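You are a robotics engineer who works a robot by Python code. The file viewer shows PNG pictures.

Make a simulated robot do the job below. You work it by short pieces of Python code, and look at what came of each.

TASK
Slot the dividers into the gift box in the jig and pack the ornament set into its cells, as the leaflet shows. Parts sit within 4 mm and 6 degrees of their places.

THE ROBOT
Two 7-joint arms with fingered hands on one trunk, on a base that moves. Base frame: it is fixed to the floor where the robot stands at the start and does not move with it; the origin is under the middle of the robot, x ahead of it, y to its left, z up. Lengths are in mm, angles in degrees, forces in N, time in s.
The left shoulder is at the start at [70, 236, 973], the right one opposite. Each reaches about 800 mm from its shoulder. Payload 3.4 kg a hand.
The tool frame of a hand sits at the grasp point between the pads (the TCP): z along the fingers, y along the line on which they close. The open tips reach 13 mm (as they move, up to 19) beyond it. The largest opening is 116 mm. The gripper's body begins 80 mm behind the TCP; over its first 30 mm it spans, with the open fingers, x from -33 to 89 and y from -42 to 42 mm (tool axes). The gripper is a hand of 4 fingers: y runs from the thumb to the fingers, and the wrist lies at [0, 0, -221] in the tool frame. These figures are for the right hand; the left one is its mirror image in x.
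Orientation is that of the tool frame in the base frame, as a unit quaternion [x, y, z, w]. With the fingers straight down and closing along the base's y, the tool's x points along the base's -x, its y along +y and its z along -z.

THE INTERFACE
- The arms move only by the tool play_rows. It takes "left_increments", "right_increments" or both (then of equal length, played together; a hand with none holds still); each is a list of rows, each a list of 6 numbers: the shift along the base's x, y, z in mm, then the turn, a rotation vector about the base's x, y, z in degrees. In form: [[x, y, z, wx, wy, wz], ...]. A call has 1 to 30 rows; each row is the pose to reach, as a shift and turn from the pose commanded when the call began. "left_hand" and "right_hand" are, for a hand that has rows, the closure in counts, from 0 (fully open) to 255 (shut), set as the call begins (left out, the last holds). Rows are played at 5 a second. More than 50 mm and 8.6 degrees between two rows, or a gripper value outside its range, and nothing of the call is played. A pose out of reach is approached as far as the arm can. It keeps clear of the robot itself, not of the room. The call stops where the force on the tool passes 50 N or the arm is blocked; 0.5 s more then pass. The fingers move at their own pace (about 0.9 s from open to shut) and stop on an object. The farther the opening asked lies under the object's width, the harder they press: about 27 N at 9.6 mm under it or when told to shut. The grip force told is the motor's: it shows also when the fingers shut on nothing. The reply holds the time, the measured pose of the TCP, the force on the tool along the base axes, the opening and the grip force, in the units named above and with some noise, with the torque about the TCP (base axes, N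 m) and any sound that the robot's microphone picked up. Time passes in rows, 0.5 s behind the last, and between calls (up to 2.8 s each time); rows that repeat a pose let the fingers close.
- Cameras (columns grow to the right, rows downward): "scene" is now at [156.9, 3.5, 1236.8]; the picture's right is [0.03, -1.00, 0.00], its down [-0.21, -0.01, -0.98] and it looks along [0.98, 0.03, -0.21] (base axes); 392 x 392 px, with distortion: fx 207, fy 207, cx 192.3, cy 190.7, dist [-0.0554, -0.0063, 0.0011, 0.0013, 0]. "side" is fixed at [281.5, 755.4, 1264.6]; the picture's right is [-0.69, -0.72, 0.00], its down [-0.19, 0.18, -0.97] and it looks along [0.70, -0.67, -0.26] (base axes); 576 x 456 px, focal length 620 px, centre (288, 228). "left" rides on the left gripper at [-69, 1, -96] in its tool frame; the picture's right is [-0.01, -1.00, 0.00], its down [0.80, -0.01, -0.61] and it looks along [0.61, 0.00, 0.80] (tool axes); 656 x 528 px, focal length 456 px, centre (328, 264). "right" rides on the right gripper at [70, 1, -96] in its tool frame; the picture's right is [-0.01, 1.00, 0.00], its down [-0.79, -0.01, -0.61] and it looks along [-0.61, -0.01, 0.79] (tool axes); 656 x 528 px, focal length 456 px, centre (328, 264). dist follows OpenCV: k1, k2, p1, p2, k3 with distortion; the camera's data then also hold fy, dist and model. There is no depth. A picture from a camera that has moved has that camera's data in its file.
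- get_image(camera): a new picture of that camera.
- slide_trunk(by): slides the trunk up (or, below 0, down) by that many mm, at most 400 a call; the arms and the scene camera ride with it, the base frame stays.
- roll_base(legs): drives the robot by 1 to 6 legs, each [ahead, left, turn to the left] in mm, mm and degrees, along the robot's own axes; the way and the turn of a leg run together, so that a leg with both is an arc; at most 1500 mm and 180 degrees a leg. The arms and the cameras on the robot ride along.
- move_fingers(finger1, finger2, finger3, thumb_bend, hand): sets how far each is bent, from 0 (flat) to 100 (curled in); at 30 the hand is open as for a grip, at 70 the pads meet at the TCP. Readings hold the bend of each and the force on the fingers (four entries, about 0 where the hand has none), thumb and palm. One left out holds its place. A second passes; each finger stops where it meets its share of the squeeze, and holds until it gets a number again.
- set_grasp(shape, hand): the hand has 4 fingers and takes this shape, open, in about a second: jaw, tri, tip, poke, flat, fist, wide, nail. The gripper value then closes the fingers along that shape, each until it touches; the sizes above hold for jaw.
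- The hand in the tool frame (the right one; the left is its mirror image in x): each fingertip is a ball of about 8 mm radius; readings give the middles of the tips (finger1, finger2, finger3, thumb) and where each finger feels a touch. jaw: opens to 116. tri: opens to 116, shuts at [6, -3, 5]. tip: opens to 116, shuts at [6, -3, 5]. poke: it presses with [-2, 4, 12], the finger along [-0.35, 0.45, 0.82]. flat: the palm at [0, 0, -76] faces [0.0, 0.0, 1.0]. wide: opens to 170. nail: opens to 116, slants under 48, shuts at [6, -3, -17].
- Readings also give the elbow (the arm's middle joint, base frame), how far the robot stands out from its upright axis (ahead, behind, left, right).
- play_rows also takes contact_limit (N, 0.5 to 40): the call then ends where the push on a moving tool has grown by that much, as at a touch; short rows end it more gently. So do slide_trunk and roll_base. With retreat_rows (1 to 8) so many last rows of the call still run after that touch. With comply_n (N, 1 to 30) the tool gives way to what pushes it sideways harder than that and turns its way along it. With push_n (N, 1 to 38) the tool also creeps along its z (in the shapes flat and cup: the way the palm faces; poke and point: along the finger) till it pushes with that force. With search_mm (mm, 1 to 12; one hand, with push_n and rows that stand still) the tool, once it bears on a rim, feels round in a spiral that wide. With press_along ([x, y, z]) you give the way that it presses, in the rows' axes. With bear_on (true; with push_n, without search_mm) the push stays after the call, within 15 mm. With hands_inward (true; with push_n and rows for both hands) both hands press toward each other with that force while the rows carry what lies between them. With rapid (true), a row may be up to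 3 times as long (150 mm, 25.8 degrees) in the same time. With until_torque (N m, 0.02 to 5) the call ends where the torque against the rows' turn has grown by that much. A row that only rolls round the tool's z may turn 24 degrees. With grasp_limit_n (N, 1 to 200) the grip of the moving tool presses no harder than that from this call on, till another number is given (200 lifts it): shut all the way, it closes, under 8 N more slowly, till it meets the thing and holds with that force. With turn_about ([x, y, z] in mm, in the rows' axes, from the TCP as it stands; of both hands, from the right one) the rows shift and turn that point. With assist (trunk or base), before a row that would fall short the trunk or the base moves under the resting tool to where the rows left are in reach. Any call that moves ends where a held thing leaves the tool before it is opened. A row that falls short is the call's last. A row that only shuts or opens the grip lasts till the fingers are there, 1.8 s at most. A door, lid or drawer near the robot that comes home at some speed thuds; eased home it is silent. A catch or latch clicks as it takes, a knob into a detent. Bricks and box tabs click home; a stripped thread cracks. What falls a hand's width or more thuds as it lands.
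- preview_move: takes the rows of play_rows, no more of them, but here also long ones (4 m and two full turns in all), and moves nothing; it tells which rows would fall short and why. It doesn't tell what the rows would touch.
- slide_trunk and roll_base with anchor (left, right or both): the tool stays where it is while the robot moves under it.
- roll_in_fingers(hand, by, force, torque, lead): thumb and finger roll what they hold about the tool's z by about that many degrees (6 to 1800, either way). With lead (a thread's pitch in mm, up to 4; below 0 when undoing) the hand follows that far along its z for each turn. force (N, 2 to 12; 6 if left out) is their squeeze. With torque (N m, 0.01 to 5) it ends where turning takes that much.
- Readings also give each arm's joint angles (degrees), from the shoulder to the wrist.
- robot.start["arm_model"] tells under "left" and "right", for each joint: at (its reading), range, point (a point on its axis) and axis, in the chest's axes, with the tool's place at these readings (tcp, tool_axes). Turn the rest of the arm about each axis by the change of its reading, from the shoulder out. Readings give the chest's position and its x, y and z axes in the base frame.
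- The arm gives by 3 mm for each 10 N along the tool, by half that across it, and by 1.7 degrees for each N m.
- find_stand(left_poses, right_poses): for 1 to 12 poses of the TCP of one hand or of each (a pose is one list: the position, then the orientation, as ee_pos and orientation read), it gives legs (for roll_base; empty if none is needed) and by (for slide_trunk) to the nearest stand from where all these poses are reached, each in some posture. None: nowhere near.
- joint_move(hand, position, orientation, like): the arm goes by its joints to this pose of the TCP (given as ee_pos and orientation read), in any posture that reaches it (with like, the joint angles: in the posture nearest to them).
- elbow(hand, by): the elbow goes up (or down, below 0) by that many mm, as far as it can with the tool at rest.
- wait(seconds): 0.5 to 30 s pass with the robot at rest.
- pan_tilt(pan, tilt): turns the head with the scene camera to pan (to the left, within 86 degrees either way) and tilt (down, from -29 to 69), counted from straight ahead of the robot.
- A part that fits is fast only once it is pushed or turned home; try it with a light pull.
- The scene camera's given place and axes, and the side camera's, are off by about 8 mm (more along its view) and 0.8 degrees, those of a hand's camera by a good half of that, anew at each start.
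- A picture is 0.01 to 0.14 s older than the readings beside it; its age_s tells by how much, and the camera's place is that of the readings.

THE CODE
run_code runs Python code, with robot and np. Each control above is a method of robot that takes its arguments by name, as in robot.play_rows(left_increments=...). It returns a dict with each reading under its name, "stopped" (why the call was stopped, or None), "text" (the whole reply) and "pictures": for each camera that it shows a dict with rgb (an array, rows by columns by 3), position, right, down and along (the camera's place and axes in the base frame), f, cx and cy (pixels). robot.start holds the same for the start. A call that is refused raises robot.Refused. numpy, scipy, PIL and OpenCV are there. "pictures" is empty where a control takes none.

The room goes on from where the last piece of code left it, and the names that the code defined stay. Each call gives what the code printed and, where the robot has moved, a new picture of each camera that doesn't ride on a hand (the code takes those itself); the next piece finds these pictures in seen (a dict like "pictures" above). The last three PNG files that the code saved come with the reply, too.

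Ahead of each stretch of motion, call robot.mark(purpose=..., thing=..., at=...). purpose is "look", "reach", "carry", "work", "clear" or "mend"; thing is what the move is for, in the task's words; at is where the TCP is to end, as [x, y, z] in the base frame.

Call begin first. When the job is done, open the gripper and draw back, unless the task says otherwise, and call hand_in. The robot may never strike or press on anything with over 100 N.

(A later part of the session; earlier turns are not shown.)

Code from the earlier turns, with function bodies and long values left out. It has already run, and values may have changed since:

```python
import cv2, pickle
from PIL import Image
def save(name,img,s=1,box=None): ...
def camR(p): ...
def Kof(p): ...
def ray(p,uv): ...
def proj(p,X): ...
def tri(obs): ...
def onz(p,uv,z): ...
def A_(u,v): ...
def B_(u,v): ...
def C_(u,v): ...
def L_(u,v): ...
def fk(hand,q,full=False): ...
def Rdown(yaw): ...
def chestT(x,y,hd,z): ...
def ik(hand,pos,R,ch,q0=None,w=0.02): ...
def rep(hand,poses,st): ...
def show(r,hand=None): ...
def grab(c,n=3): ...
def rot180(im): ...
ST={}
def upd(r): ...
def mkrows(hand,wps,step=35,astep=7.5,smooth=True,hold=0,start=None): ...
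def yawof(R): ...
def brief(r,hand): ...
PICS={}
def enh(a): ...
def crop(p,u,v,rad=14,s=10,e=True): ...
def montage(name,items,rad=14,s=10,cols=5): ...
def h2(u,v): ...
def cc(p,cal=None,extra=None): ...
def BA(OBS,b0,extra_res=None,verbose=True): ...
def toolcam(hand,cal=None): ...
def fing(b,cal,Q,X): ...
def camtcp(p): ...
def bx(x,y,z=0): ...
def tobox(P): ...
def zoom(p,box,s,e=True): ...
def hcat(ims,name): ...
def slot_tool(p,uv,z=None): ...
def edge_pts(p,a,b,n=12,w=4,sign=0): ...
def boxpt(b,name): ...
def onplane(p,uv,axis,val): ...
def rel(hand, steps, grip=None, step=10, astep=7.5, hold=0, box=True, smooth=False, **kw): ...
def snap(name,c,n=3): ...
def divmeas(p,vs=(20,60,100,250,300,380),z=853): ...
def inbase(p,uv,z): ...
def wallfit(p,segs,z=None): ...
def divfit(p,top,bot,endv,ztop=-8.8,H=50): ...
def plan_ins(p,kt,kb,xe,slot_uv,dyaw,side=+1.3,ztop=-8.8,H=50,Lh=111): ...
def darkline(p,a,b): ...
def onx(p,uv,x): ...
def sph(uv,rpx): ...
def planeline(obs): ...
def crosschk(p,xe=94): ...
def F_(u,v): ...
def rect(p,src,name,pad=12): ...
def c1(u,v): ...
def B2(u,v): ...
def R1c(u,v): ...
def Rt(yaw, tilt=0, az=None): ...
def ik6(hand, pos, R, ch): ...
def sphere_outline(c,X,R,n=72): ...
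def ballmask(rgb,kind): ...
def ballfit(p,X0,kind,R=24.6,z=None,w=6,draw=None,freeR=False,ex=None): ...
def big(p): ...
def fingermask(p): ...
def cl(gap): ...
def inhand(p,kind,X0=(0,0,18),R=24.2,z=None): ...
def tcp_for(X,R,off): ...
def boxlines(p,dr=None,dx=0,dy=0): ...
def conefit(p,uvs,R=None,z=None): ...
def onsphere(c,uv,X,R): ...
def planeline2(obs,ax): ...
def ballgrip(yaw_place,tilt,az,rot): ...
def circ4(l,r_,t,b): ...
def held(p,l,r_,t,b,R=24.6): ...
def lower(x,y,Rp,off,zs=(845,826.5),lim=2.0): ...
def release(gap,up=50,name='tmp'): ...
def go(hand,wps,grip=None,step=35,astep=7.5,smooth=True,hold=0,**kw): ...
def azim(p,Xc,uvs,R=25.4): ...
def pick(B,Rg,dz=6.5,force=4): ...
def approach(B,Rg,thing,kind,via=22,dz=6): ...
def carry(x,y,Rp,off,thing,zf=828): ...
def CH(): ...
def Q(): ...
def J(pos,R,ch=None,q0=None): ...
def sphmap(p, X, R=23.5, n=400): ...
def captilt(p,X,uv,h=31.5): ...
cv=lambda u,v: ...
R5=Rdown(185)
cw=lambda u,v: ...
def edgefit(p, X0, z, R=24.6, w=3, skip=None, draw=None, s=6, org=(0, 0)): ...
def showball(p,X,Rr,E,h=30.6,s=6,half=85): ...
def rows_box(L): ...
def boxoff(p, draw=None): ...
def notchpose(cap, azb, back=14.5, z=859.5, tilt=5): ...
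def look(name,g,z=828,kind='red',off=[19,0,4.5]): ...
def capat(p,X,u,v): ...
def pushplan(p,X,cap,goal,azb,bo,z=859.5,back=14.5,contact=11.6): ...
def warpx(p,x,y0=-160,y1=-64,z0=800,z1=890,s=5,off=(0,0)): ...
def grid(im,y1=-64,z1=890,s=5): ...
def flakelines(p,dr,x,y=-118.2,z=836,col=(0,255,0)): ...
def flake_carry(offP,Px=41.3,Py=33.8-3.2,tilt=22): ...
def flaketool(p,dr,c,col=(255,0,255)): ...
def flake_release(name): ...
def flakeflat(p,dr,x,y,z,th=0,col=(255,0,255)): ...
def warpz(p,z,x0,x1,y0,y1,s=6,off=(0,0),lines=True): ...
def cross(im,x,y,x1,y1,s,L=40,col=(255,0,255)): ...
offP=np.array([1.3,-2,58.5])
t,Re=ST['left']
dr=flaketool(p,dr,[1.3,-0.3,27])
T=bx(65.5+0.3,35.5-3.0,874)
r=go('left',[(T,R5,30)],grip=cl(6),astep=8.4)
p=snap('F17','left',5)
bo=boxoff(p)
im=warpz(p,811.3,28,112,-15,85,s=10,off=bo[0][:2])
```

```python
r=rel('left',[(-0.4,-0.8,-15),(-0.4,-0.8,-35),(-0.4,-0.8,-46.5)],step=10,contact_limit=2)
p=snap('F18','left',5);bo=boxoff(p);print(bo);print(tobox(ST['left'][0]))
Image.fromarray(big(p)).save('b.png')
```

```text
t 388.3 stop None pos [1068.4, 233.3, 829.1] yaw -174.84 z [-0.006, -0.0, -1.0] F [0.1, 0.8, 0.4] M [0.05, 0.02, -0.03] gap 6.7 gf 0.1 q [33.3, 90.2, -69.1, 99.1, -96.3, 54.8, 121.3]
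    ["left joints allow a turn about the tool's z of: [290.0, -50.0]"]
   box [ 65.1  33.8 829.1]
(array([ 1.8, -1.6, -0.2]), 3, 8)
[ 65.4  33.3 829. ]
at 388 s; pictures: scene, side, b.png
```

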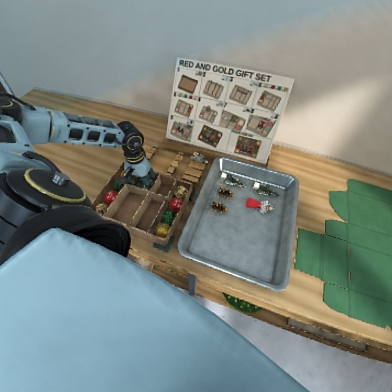

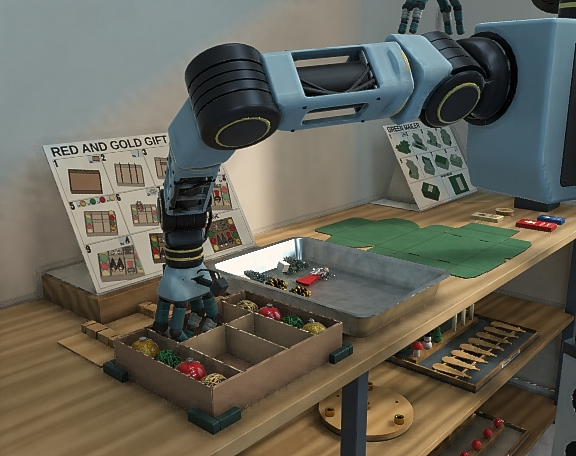

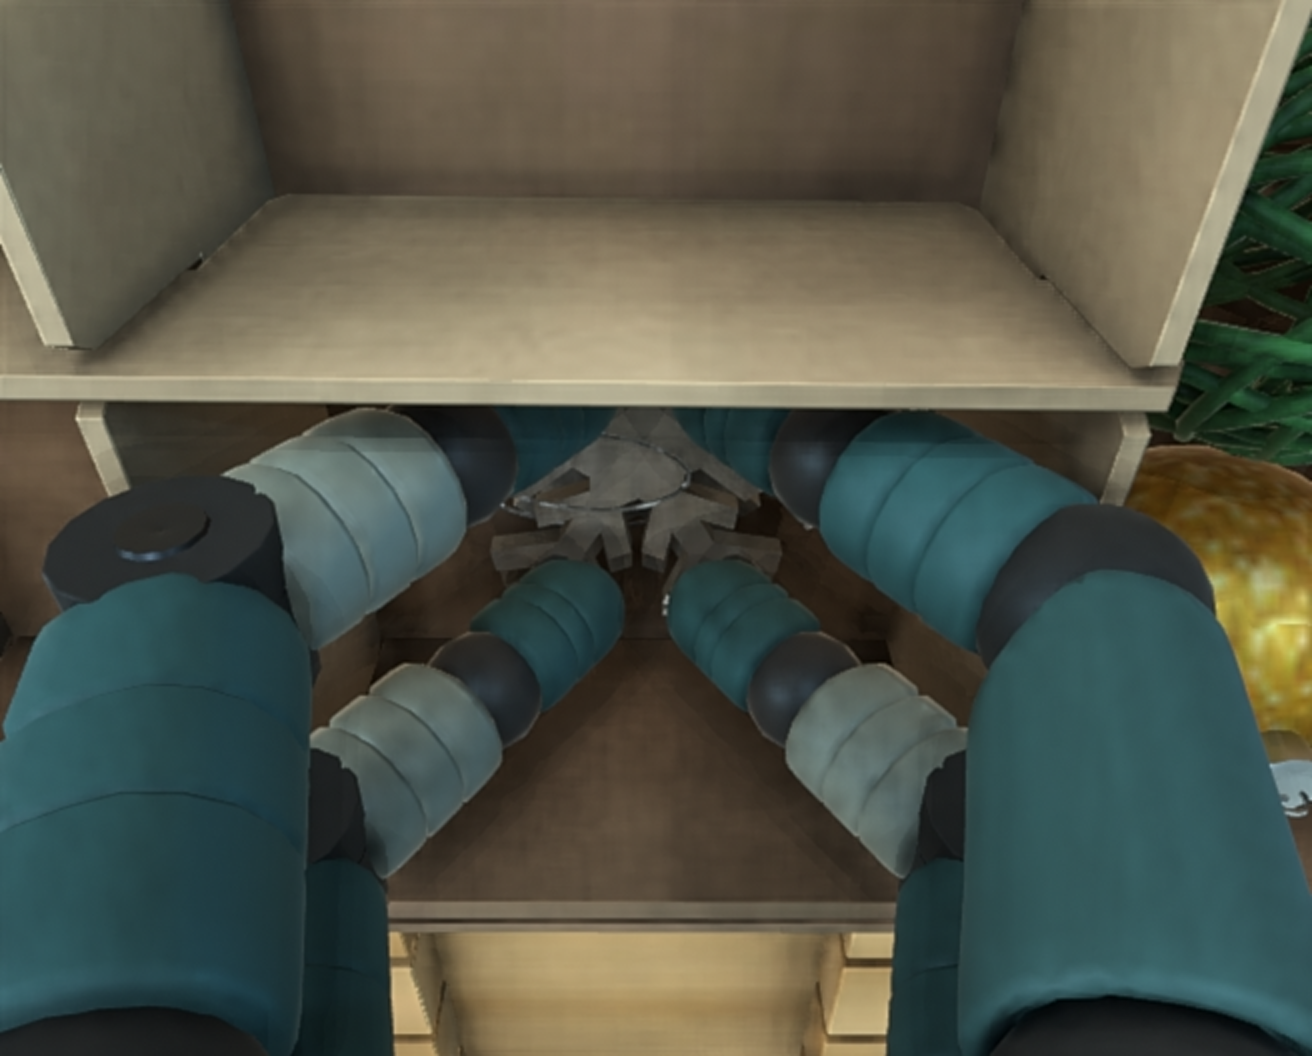

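```python
r=rel('left',[(1.3,-0.5,-2.5),(1.3,-0.5,-3.7),(1.3,-0.5,-4.4),(1.3,-0.5,-5.1),(1.3,-0.5,-5.8),(1.3,-0.5,-6.5),(1.3,-0.5,-7.2)],step=10,contact_limit=1.2)
p=snap('F19','left',6);bo=boxoff(p);print(bo);print(tobox(ST['left'][0]),r['left_finger forces'],r['left_touch'])
zoom(p,(200,180,440,340),5).save('b.png')
```

```text
t 389.3 stop stopped in row 1 (left hand): the force on the tool changed by as much as was asked; the commanded pose now lies on the row's line, as far along as the tool got pos [1070.6, 232.9, 825.6] yaw -174.84 z [-0.004, -0.0, -1.0] F [-0.6, -0.8, 0.5] M [-0.01, -0.04, 0.01] gap 7.5 gf 0.0 q [33.1, 89.5, -69.1, 98.5, -96.7, 54.7, 121.4]
    ["left joints allow a turn about the tool's z of: [290.0, -50.0]", "stopped in row 1 (left hand): the force on the tool changed by as much as was asked; the commanded pose now lies on the row's line, as far along as the tool got"]
   box [ 67.2  33.2 825.6]
(array([ 1.7, -1.4, -0.1]), 3, 7)
[ 66.7  32.7 825.1] [0.2, 0.4, 0.7, 0.0, 0.0, 0.0] [None, [21.5, 11.8, 14.3], [19.8, -11.7, 14.0], None]
at 390 s; pictures: scene, side, b.png
```

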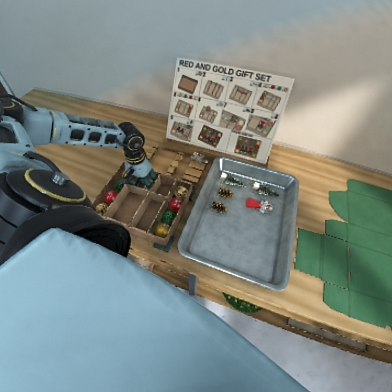

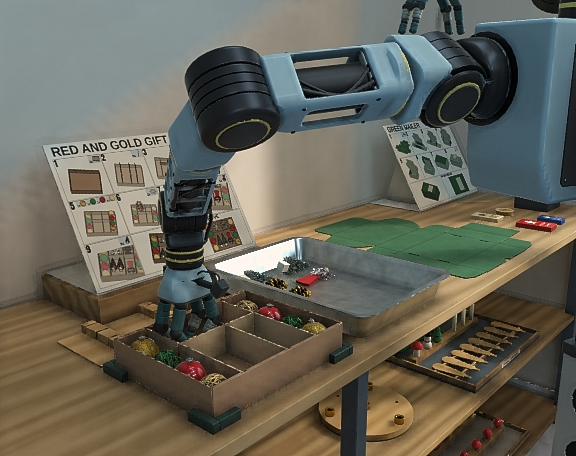

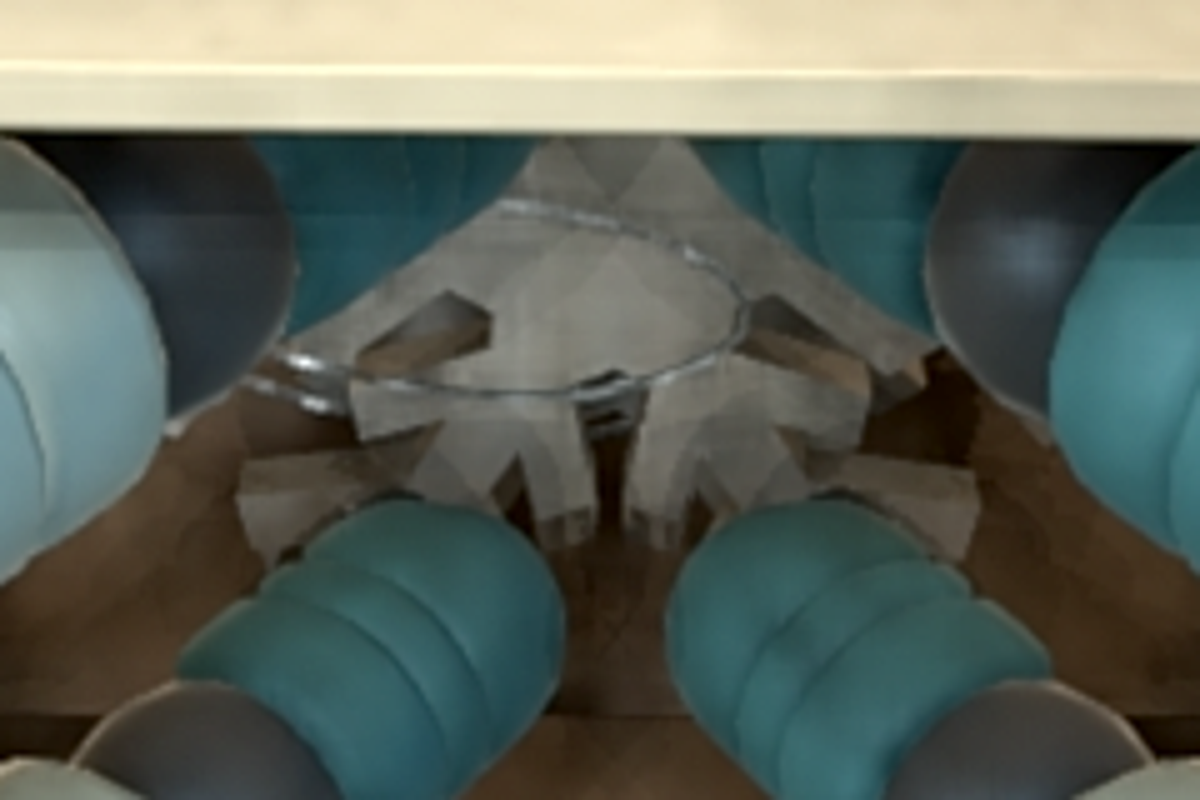

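```python
r=rel('left',[(0,0,-0.2),(1.2,0,-0.3),(2.4,0,-0.3),(3.5,0,-0.3)],step=10,contact_limit=4)
p=snap('F20','left',6);bo=boxoff(p);print(bo);print(tobox(ST['left'][0]),r['left_finger forces'],r['left_touch'])
ims=[]
for n in ['F19','F20']:
    q=PICS[n];b=boxoff(q)[0];im=warpz(q,811.3,55,110,0,70,s=10,off=b[:2]);ims.append(enh(cross(im,70.4,33.8,110,70,10)))
Image.fromarray(np.hstack(ims)).save('a.png')
zoom(p,(200,180,440,340),5).save('b.png')
```

```text
t 391.1 stop None pos [1073.0, 232.9, 825.3] yaw -174.84 z [-0.004, -0.0, -1.0] F [-0.7, 0.0, 1.0] M [0.01, -0.06, 0.02] gap 7.5 gf 0.1 q [33.2, 89.1, -68.9, 97.7, -96.5, 55.0, 120.9]
    ["left joints allow a turn about the tool's z of: [290.0, -50.0]"]
   box [ 69.6  33.  825.3]
(array([ 1.6, -2.7, -0.2]), 4, 9)
[ 70.   32.5 824.8] [0.1, 0.3, 0.3, 0.0, 0.0, 0.0] [None, [21.3, 12.5, 14.7], [20.3, -11.6, 14.5], None]
at 391 s; pictures: scene, side, a.png, b.png
```

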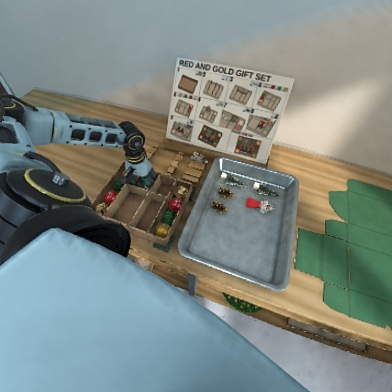

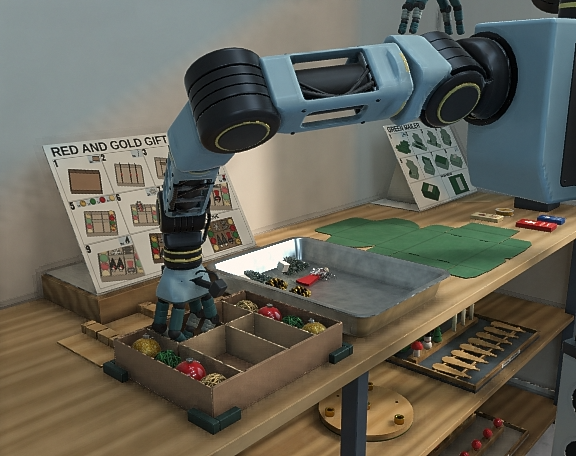

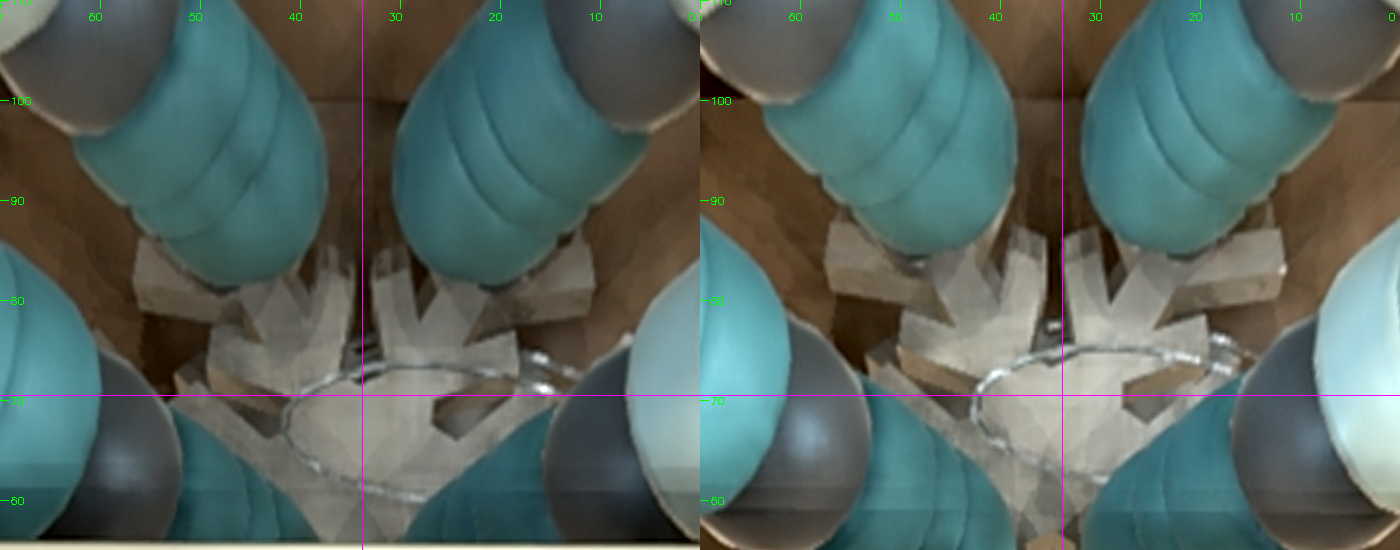

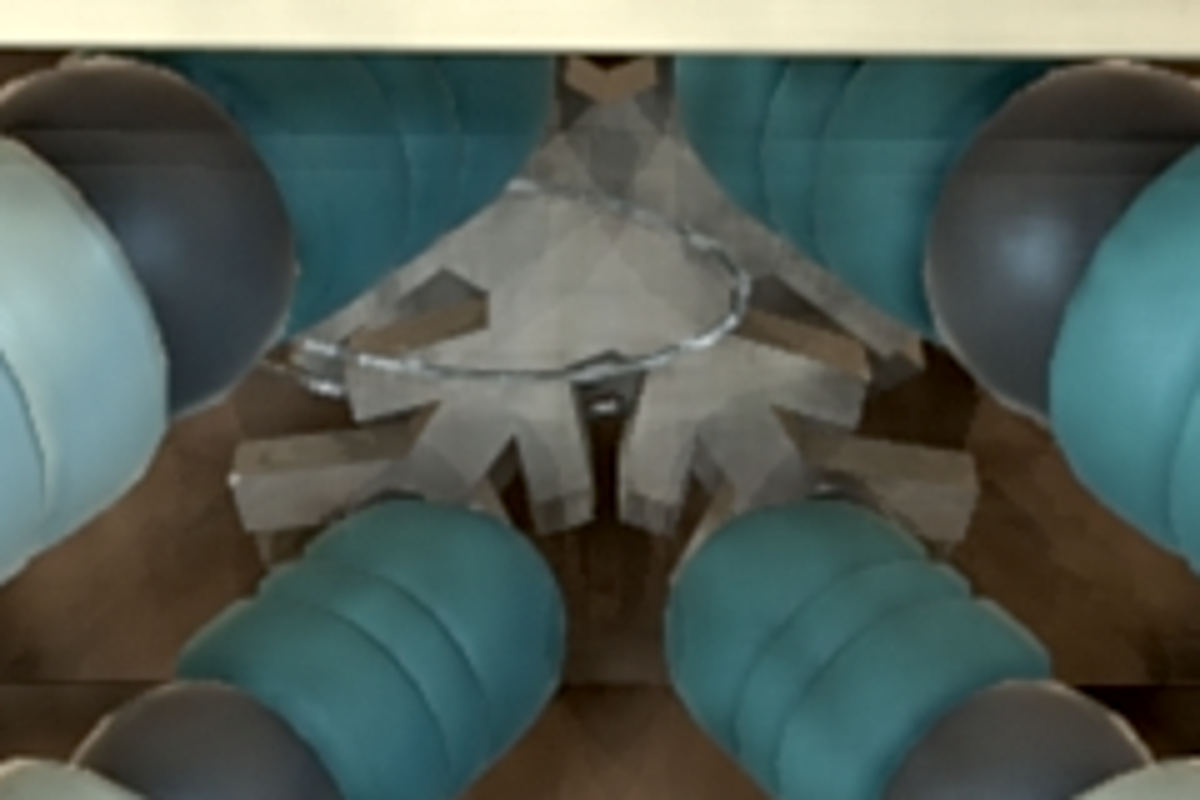

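```python
ims=[]
for n in ['F12','F14','F15']:
    q=PICS[n];b=boxoff(q)[0];im=warpz(q,807.3,25,105,25,75,s=9,off=b[:2]);ims.append(enh(cross(im,69.4,35.7,105,75,9)))
Image.fromarray(np.hstack(ims)).save('a.png')
print([k for k in PICS if k.startswith('F') or k.startswith('R')])
```

```text
['R1', 'R1b', 'R0', 'R2', 'F1', 'F2', 'F3', 'F4', 'F5', 'F6', 'F7', 'F8', 'F9', 'F10', 'F11', 'F12', 'F13', 'F14', 'F15', 'F16', 'F17', 'F18', 'F19', 'F20']
at 391 s; pictures: a.png
```

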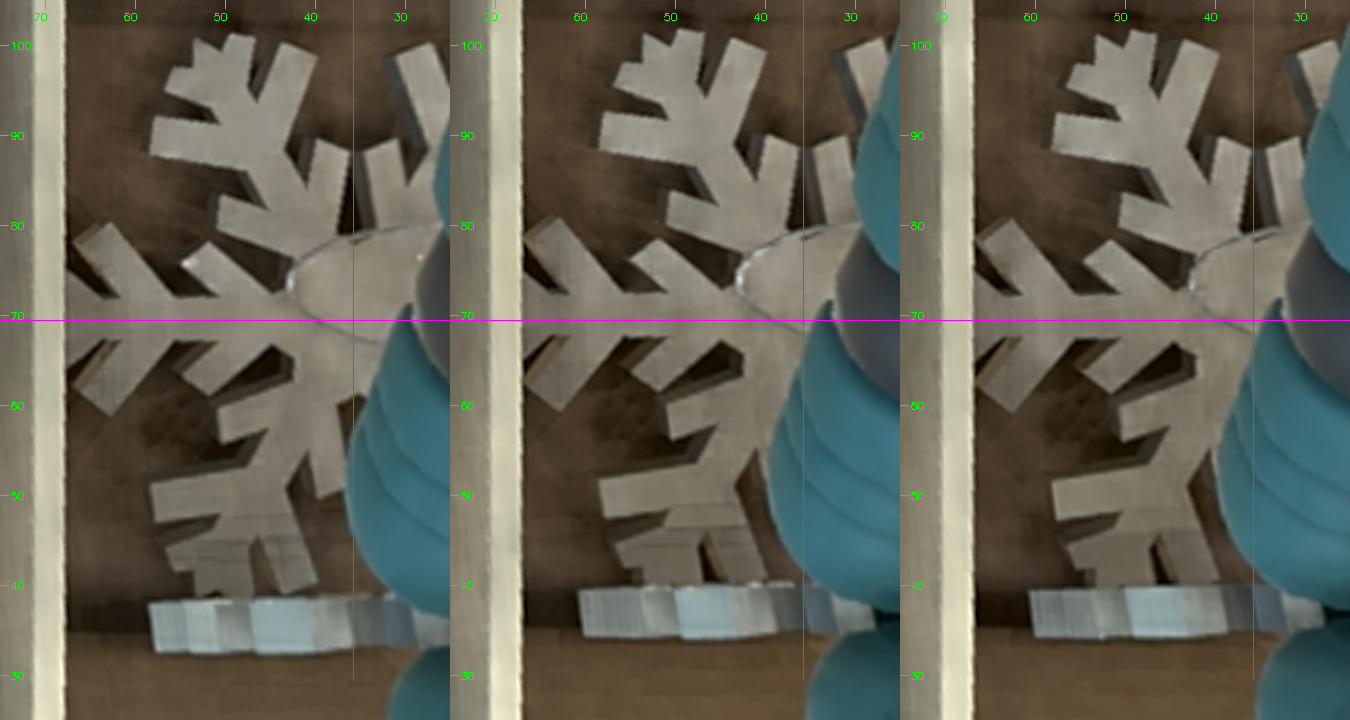

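```python
L=[(round(float(np.mean(np.abs(np.array(q['tips'])[:,1]))),1),k) for k,q in PICS.items() if q.get('tips') is not None and k[0] in 'LF']
L.sort();print(L)
```

```text
[(5.6, 'L16'), (5.6, 'L28'), (5.6, 'L29'), (5.6, 'L5'), (5.6, 'L6'), (5.6, 'L7'), (5.6, 'L8'), (5.7, 'L9'), (5.8, 'L14'), (5.8, 'L19'), (5.8, 'L20'), (5.8, 'L25'), (5.8, 'L26'), (5.8, 'L27'), (5.9, 'L102'), (5.9, 'L11'), (5.9, 'L12'), (5.9, 'L13'), (5.9, 'L17'), (5.9, 'L18'), (5.9, 'L22'), (5.9, 'L23'), (5.9, 'L24'), (6.0, 'L101'), (6.1, 'L108'), (6.1, 'L109'), (6.1, 'L110'), (6.1, 'L111'), (6.1, 'L112'), (6.1, 'L114'), (6.5, 'L107'), (6.5, 'L128'), (6.5, 'L129'), (6.5, 'L130'), (6.6, 'L123'), (6.8, 'L122'), (6.8, 'L76'), (6.9, 'L75'), (7.0, 'L74'), (7.4, 'F15'), (7.5, 'L73'), (7.6, 'F10'), (7.6, 'F9'), (7.7, 'F11'), (7.7, 'F12'), (7.7, 'F13'), (7.7, 'F14'), (8.1, 'F3'), (8.1, 'F4'), (8.1, 'F5'), (8.2, 'F6'), (9.7, 'L121'), (9.8, 'L100'), (10.3, 'L80'), (11.1, 'F17'), (11.1, 'F18'), (11.1, 'F19'), (11.1, 'F20'), (11.2, 'L35'), (11.2, 'L79'), (11.5, 'L94'), (12.8, 'L78'), (13.0, 'L72'), (13.4, 'L93'), (14.2, 'F7'), (15.2, 'L33'), (15.3, 'F16'), (15.7, 'L21'), (16.2, 'L15'), (16.8, 'F1'), (16.8, 'F2'), (16.9, 'F8'), (17.6, 'L10'), (17.7, 'L113'), (17.7, 'L92'), (17.8, 'L30'), (17.8, 'L31'), (18.0, 'L81'), (18.1, 'L103'), (18.1, 'L99'), (18.2, 'L127'), (18.5, 'L115'), (18.5, 'L116'), (18.5, 'L117'), (18.7, 'L4'), (18.8, 'L119'), (19.0, 'L118'), (19.0, 'L95'), (20.2, 'L124'), (20.2, 'L125'), (20.2, 'L126'), (20.4, 'L34'), (21.8, 'L39'), (22.2, 'L37'), (22.2, 'L38'), (22.9, 'L36'), (23.0, 'L57'), (23.4, 'L42'), (23.4, 'L86'), (23.6, 'L55'), (23.6, 'L65'), (23.6, 'L87'), (23.9, 'L77'), (24.1, 'L83'), (24.1, 'L84'), (24.3, 'L52'), (24.6, 'L60'), (24.6, 'L62'), (24.6, 'L63'), (24.6, 'L82'), (24.7, 'L47'),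 (24.7, 'L51'), (24.9, 'L46'), (24.9, 'L50'), (25.0, 'L45'), (25.1, 'L40'), (27.4, 'L41'), (27.5, 'L48'), (27.9, 'L58'), (28.8, 'L32'), (29.1, 'L49'), (29.5, 'L44'), (29.8, 'L43'), (29.9, 'L104'), (29.9, 'L105'), (30.0, 'L66'), (30.0, 'L67'), (30.0, 'L68'), (30.0, 'L70'), (30.1, 'L106'), (30.1, 'L69'), (30.1, 'L71'), (30.1, 'L96'), (30.1, 'L98'), (30.2, 'L97'), (30.6, 'L53'), (30.8, 'L88'), (30.8, 'L89'), (31.1, 'L64'), (31.4, 'L85'), (31.5, 'L90'), (43.5, 'L120'), (65.9, 'L2'), (65.9, 'L3')]
at 391 s; pictures: none, as the robot has not moved
```

```python
def grid(a,s,st=50):
    a=a.copy()
    for u in range(0,a.shape[1],int(st*s)):cv2.line(a,(u,0),(u,10),(0,255,0),1);cv2.putText(a,str(int(round(u/s))),(u+2,20),0,.4,(0,255,0))
    for v in range(0,a.shape[0],int(st*s)):cv2.line(a,(0,v),(10,v),(0,255,0),1);cv2.putText(a,str(int(round(v/s))),(12,v+4),0,.4,(0,255,0))
    return a
for n,f in [('L104','a.png'),('L120','b.png'),('L3','c.png')]:
    Image.fromarray(enh(big(PICS[n]))).save(f);print(n,PICS[n]['tips'])
```

```text
L104 [[-19.1, 29.6, 5.4], [19.0, 30.0, 4.6], [19.8, -30.4, 4.8], [-18.3, -29.8, 4.4]]
L120 [[-19.1, 43.1, 3.4], [18.5, 43.5, 4.9], [19.5, -43.9, 5.1], [-18.9, -43.6, 5.2]]
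L3 [[-18.9, 66.2, 5.3], [20.0, 65.8, 4.3], [18.6, -65.9, 4.5], [-19.3, -65.6, 5.0]]
at 391 s; pictures: a.png, b.png, c.png
```

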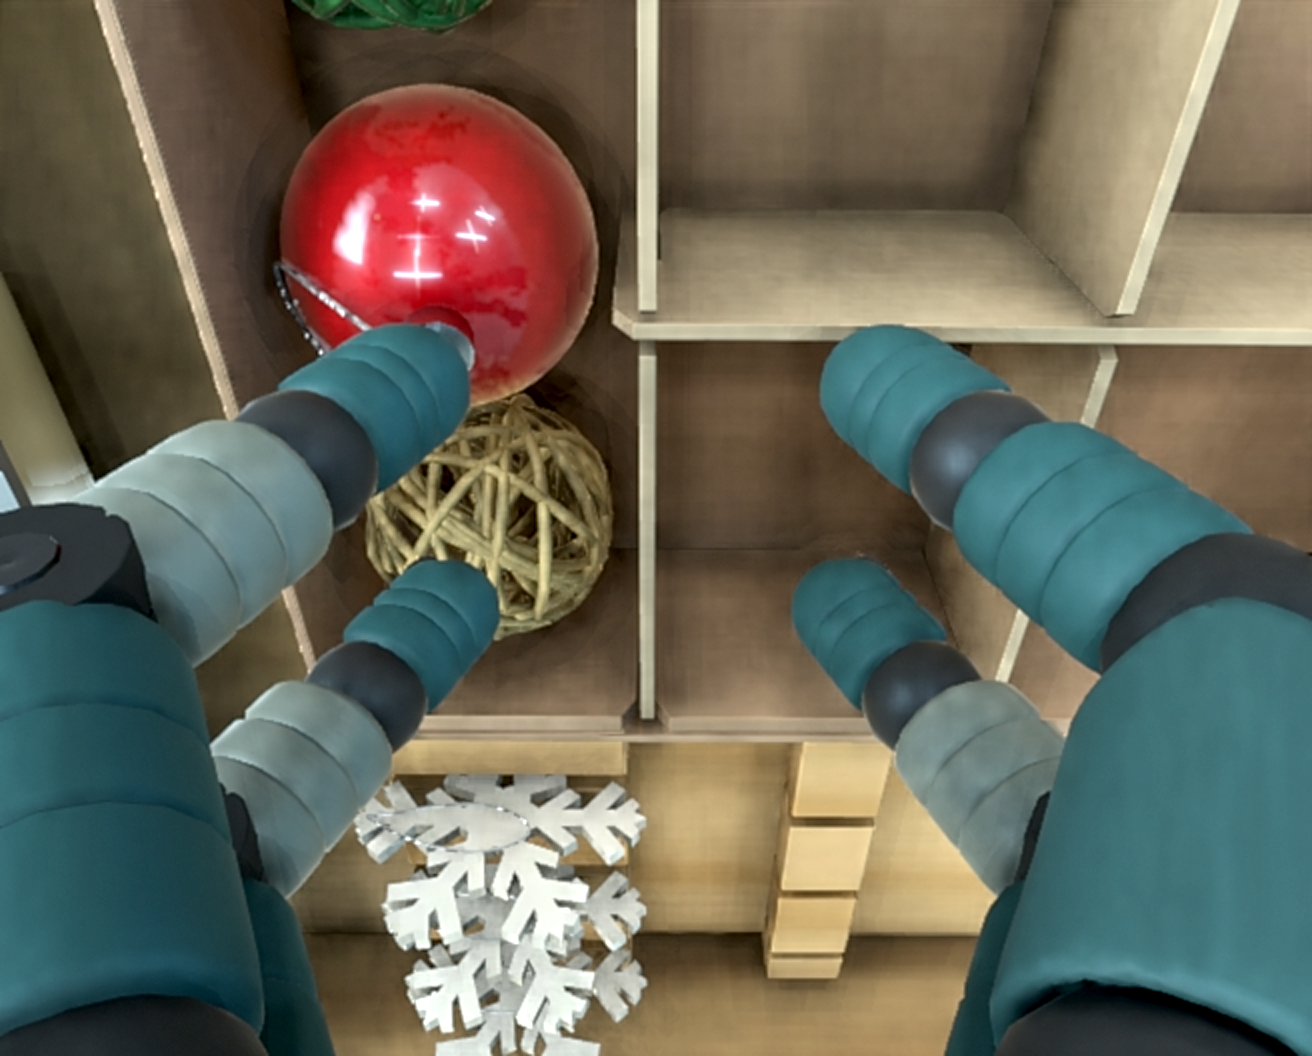

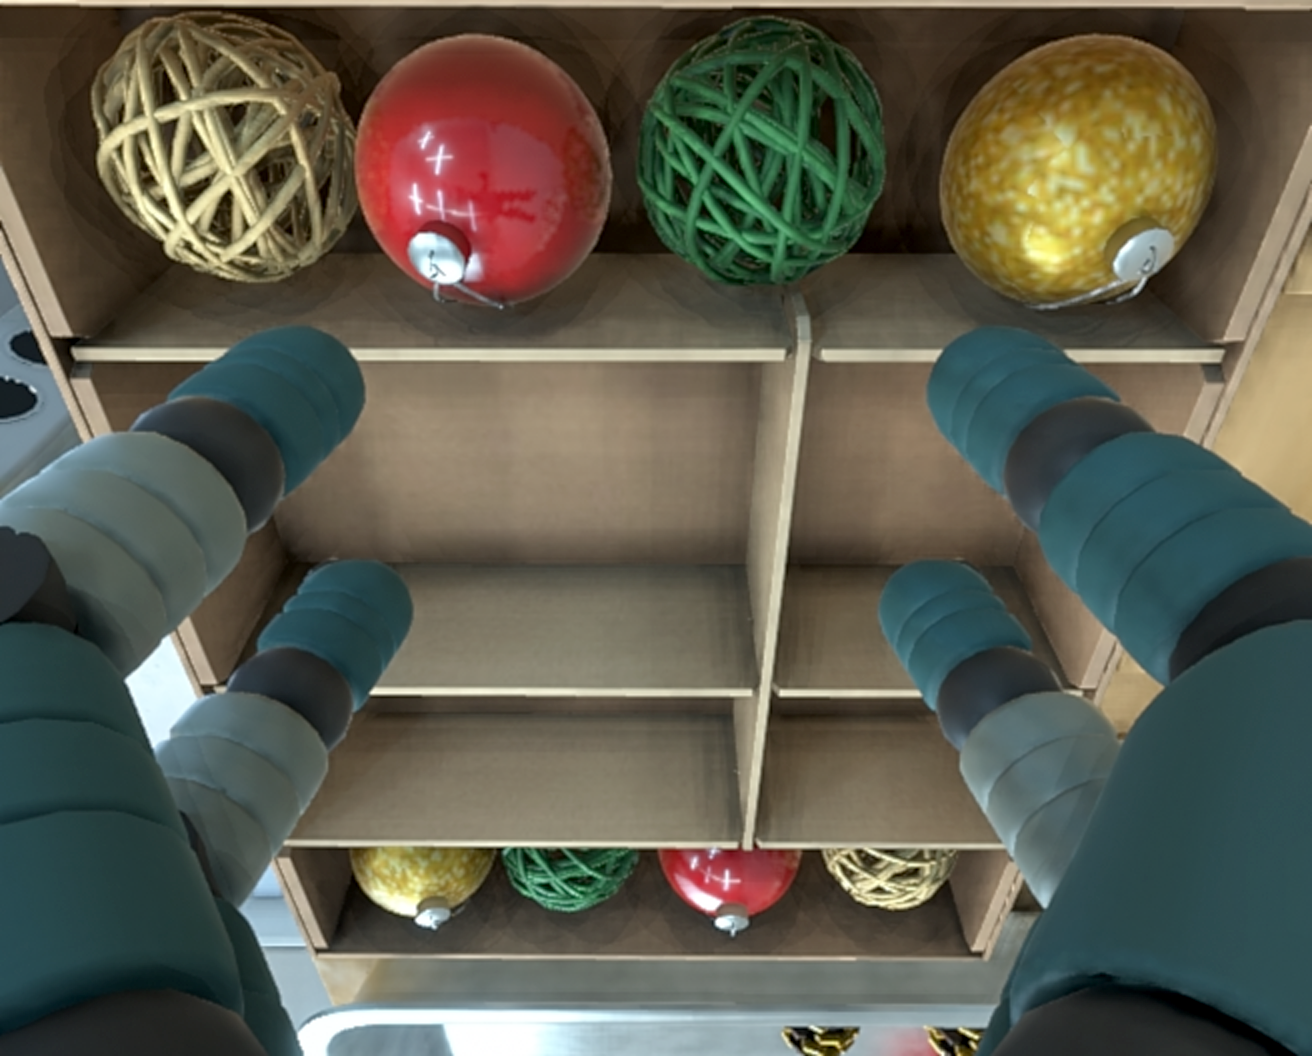

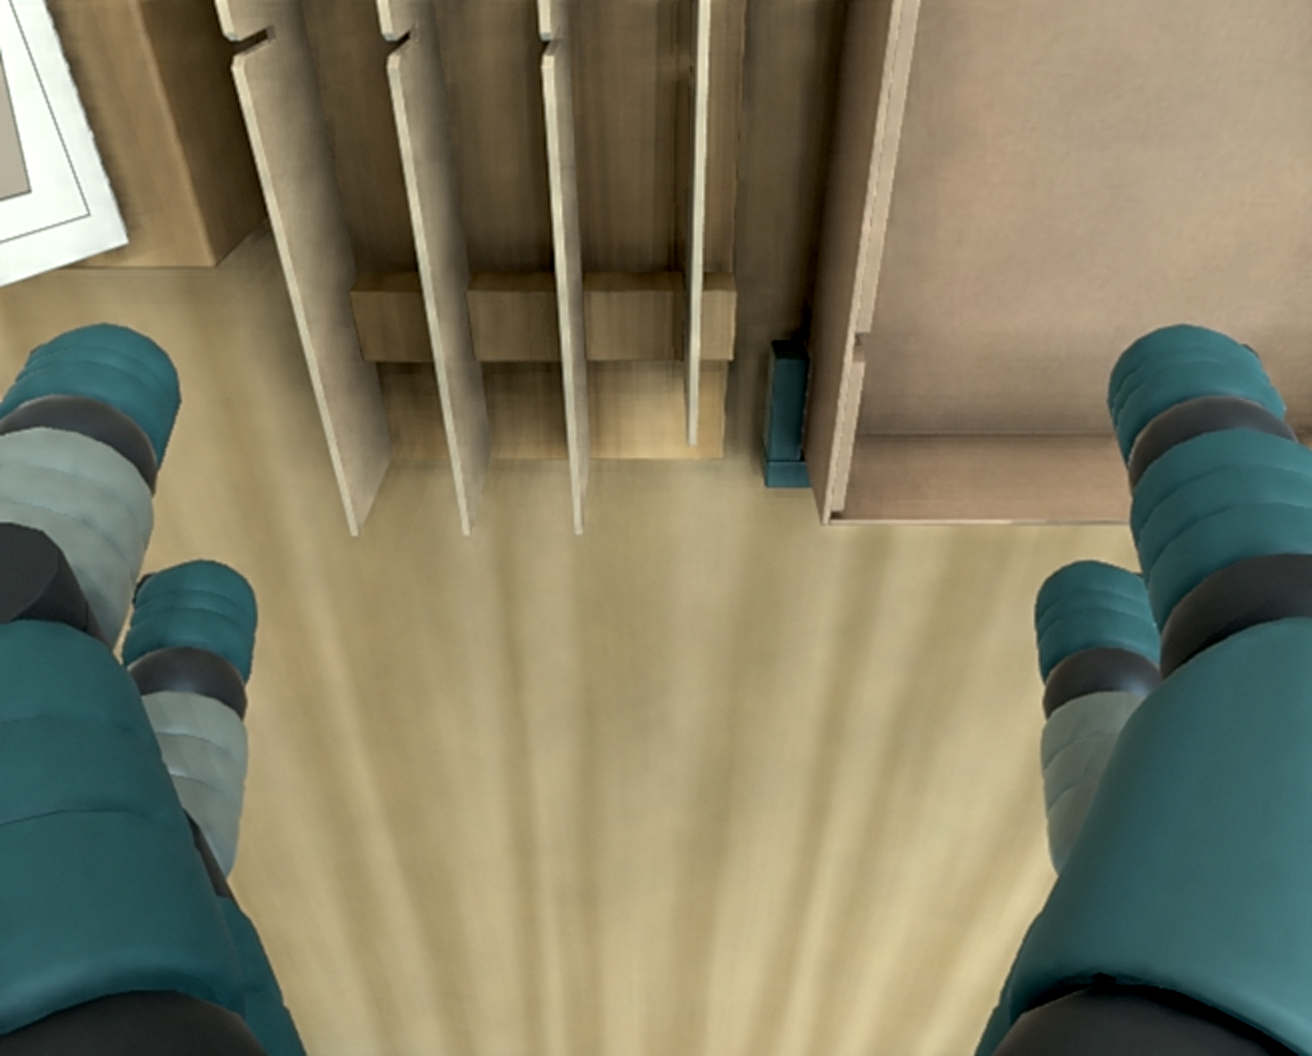

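```python
robot.mark(purpose='mend',thing='snowflake',at=list(bx(68,32.5,884)))
r=rel('left',[(0,0,4),(-1,0,25),(-2,0,50),(-2.5,0,59)],step=25)
r=upd(robot.set_grasp(shape='flat',hand='left'));brief(r,'left');print(r['left_fingertips'],r['left_bend'],r['left_shape'])
p=snap('F21','left',5);bo=boxoff(p);print(bo);print(tobox(ST['left'][0]))
im=warpz(p,811.3,28,112,-15,85,s=10,off=bo[0][:2]);cross(im,70.4,33.8,112,85,10);Image.fromarray(enh(im)).save('a.png');Image.fromarray(big(p)).save('b.png')
ps=snap('SD133','side',4);zoom(ps,(120,220,270,370),6).save('c.png')
```

```text
t 392.5 stop None pos [1067.4, 234.3, 883.1] yaw -174.84 z [-0.004, -0.0, -1.0] F [-0.2, 0.0, 0.0] M [0.0, 0.02, -0.05] gap 7.4 gf 0.1 q [35.7, 97.0, -65.4, 105.5, -92.4, 60.2, 120.9]
    ["left joints allow a turn about the tool's z of: [290.0, -50.0]"]
   box [ 64.2  34.9 883.1]
t 393.4 stop None pos [1067.9, 234.6, 883.2] yaw -174.84 z [-0.004, -0.0, -1.0] F [0.2, 0.2, 0.4] M [0.0, 0.0, 0.01] gap 0.1 gf 0.0 q [35.7, 97.0, -65.3, 105.3, -92.3, 60.3, 120.8]
[[-18.9, 30.1, 15.1], [18.7, 8.7, 12.0], [18.8, -8.6, 11.8], [-17.8, 18.4, 3.1]] [52.0, 65.0, 66.0, 0.0] flat
(array([ 0.4, -1.8, -0.2]), 17, 19)
[ 65.   34.4 883.2]
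at 393 s; pictures: scene, side, a.png, b.png, c.png
```

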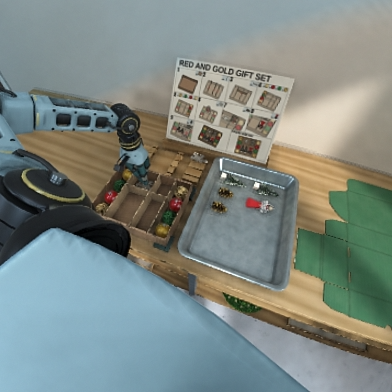

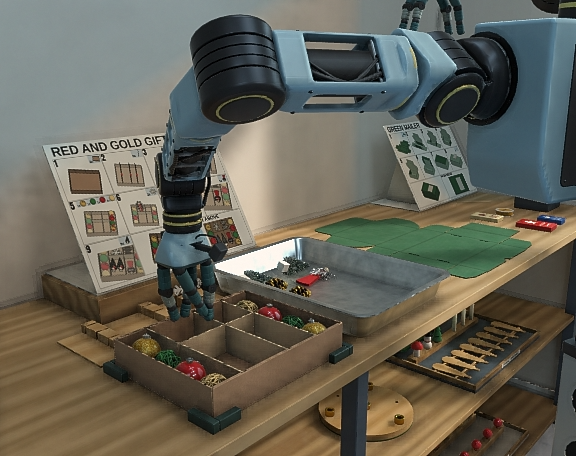

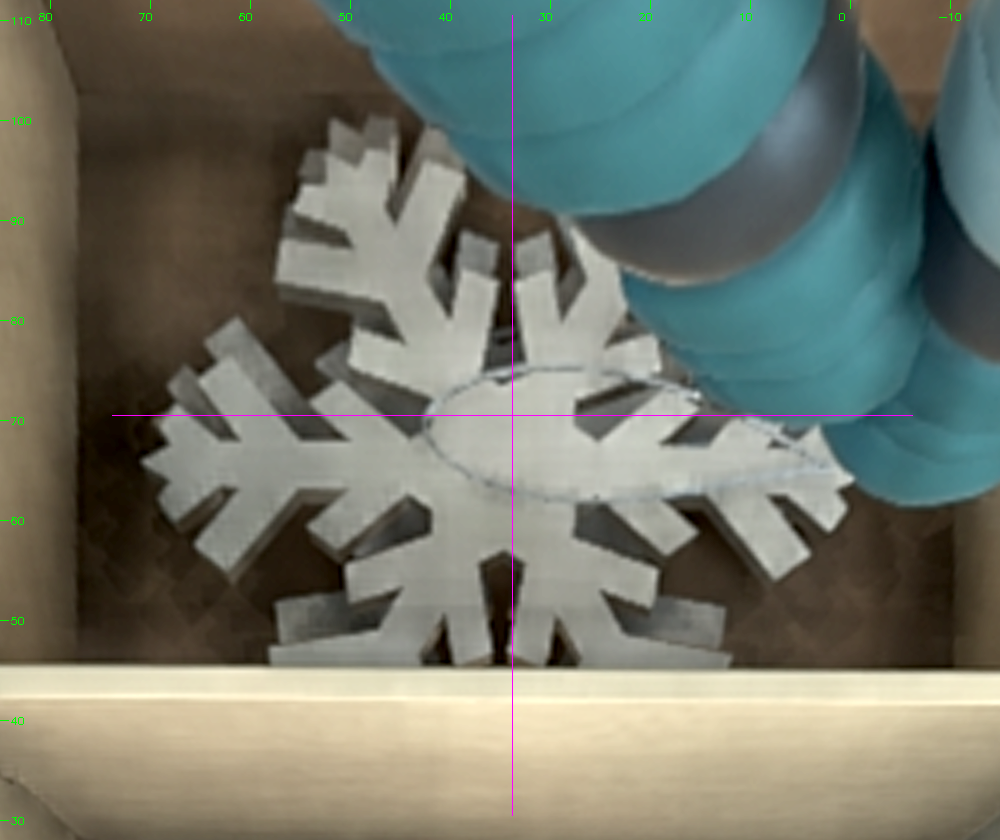

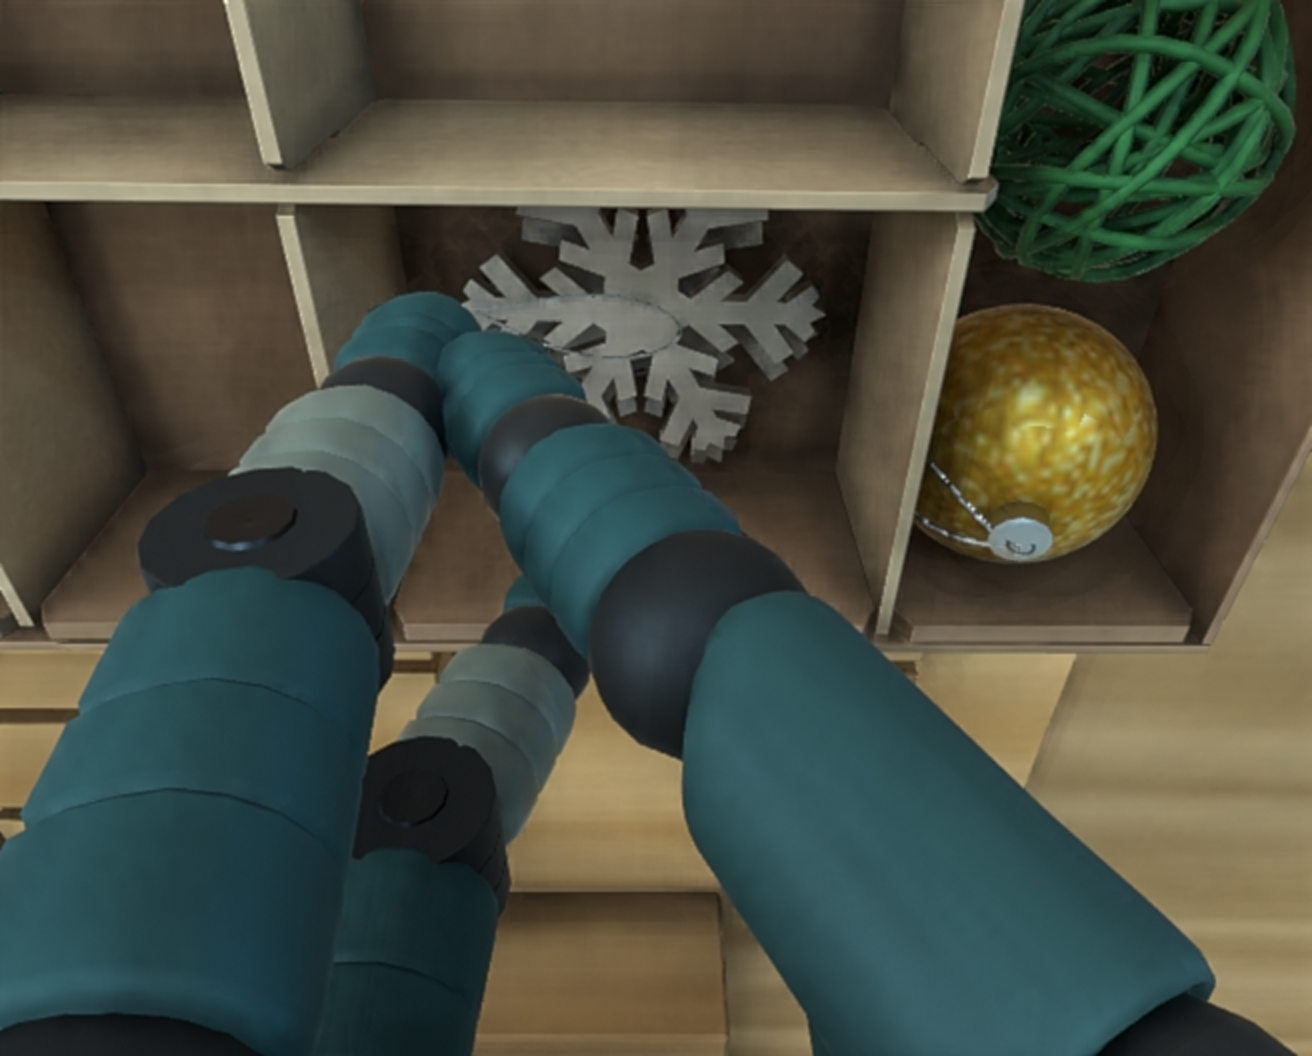

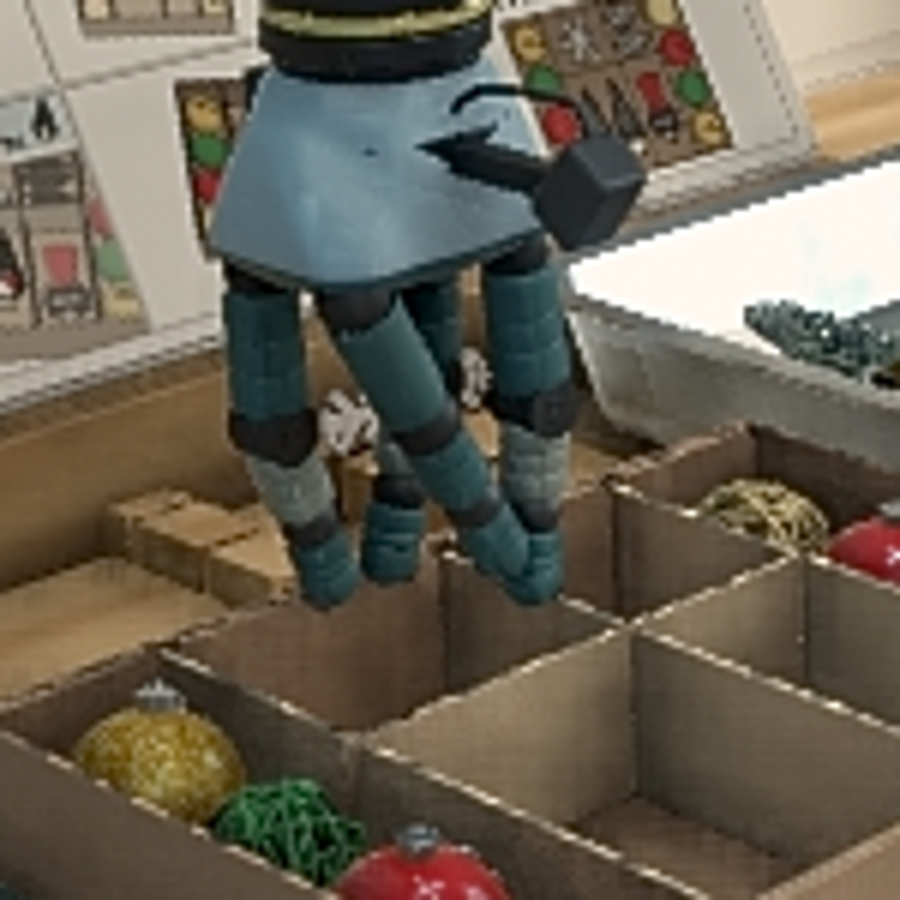

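```python
r=upd(robot.move_fingers(finger2=69,finger3=69,thumb_bend=17,hand='left'));brief(r,'left');print(r['left_fingertips'],r['left_bend'],r['left_shape'],r['left_finger forces'])
p=snap('F22','left',5);Image.fromarray(big(p)).save('b.png')
ps=snap('SD134','side',4);zoom(ps,(120,220,270,370),6).save('c.png')
```

```text
t 394.9 stop None pos [1067.9, 234.5, 883.2] yaw -174.84 z [-0.004, -0.0, -1.0] F [-0.5, -0.7, 0.2] M [-0.03, 0.02, 0.0] gap 0.1 gf 0.1 q [35.7, 97.0, -65.3, 105.3, -92.3, 60.3, 120.8]
[[-19.4, 16.2, 13.7], [18.4, 15.0, 12.7], [18.1, -14.4, 12.6], [-17.9, 3.4, 9.6]] [60.0, 62.0, 63.0, 0.0] fingers [0.0, 0.1, 0.1, 0.0, 0.0, 0.0]
at 395 s; pictures: scene, side, b.png, c.png
```

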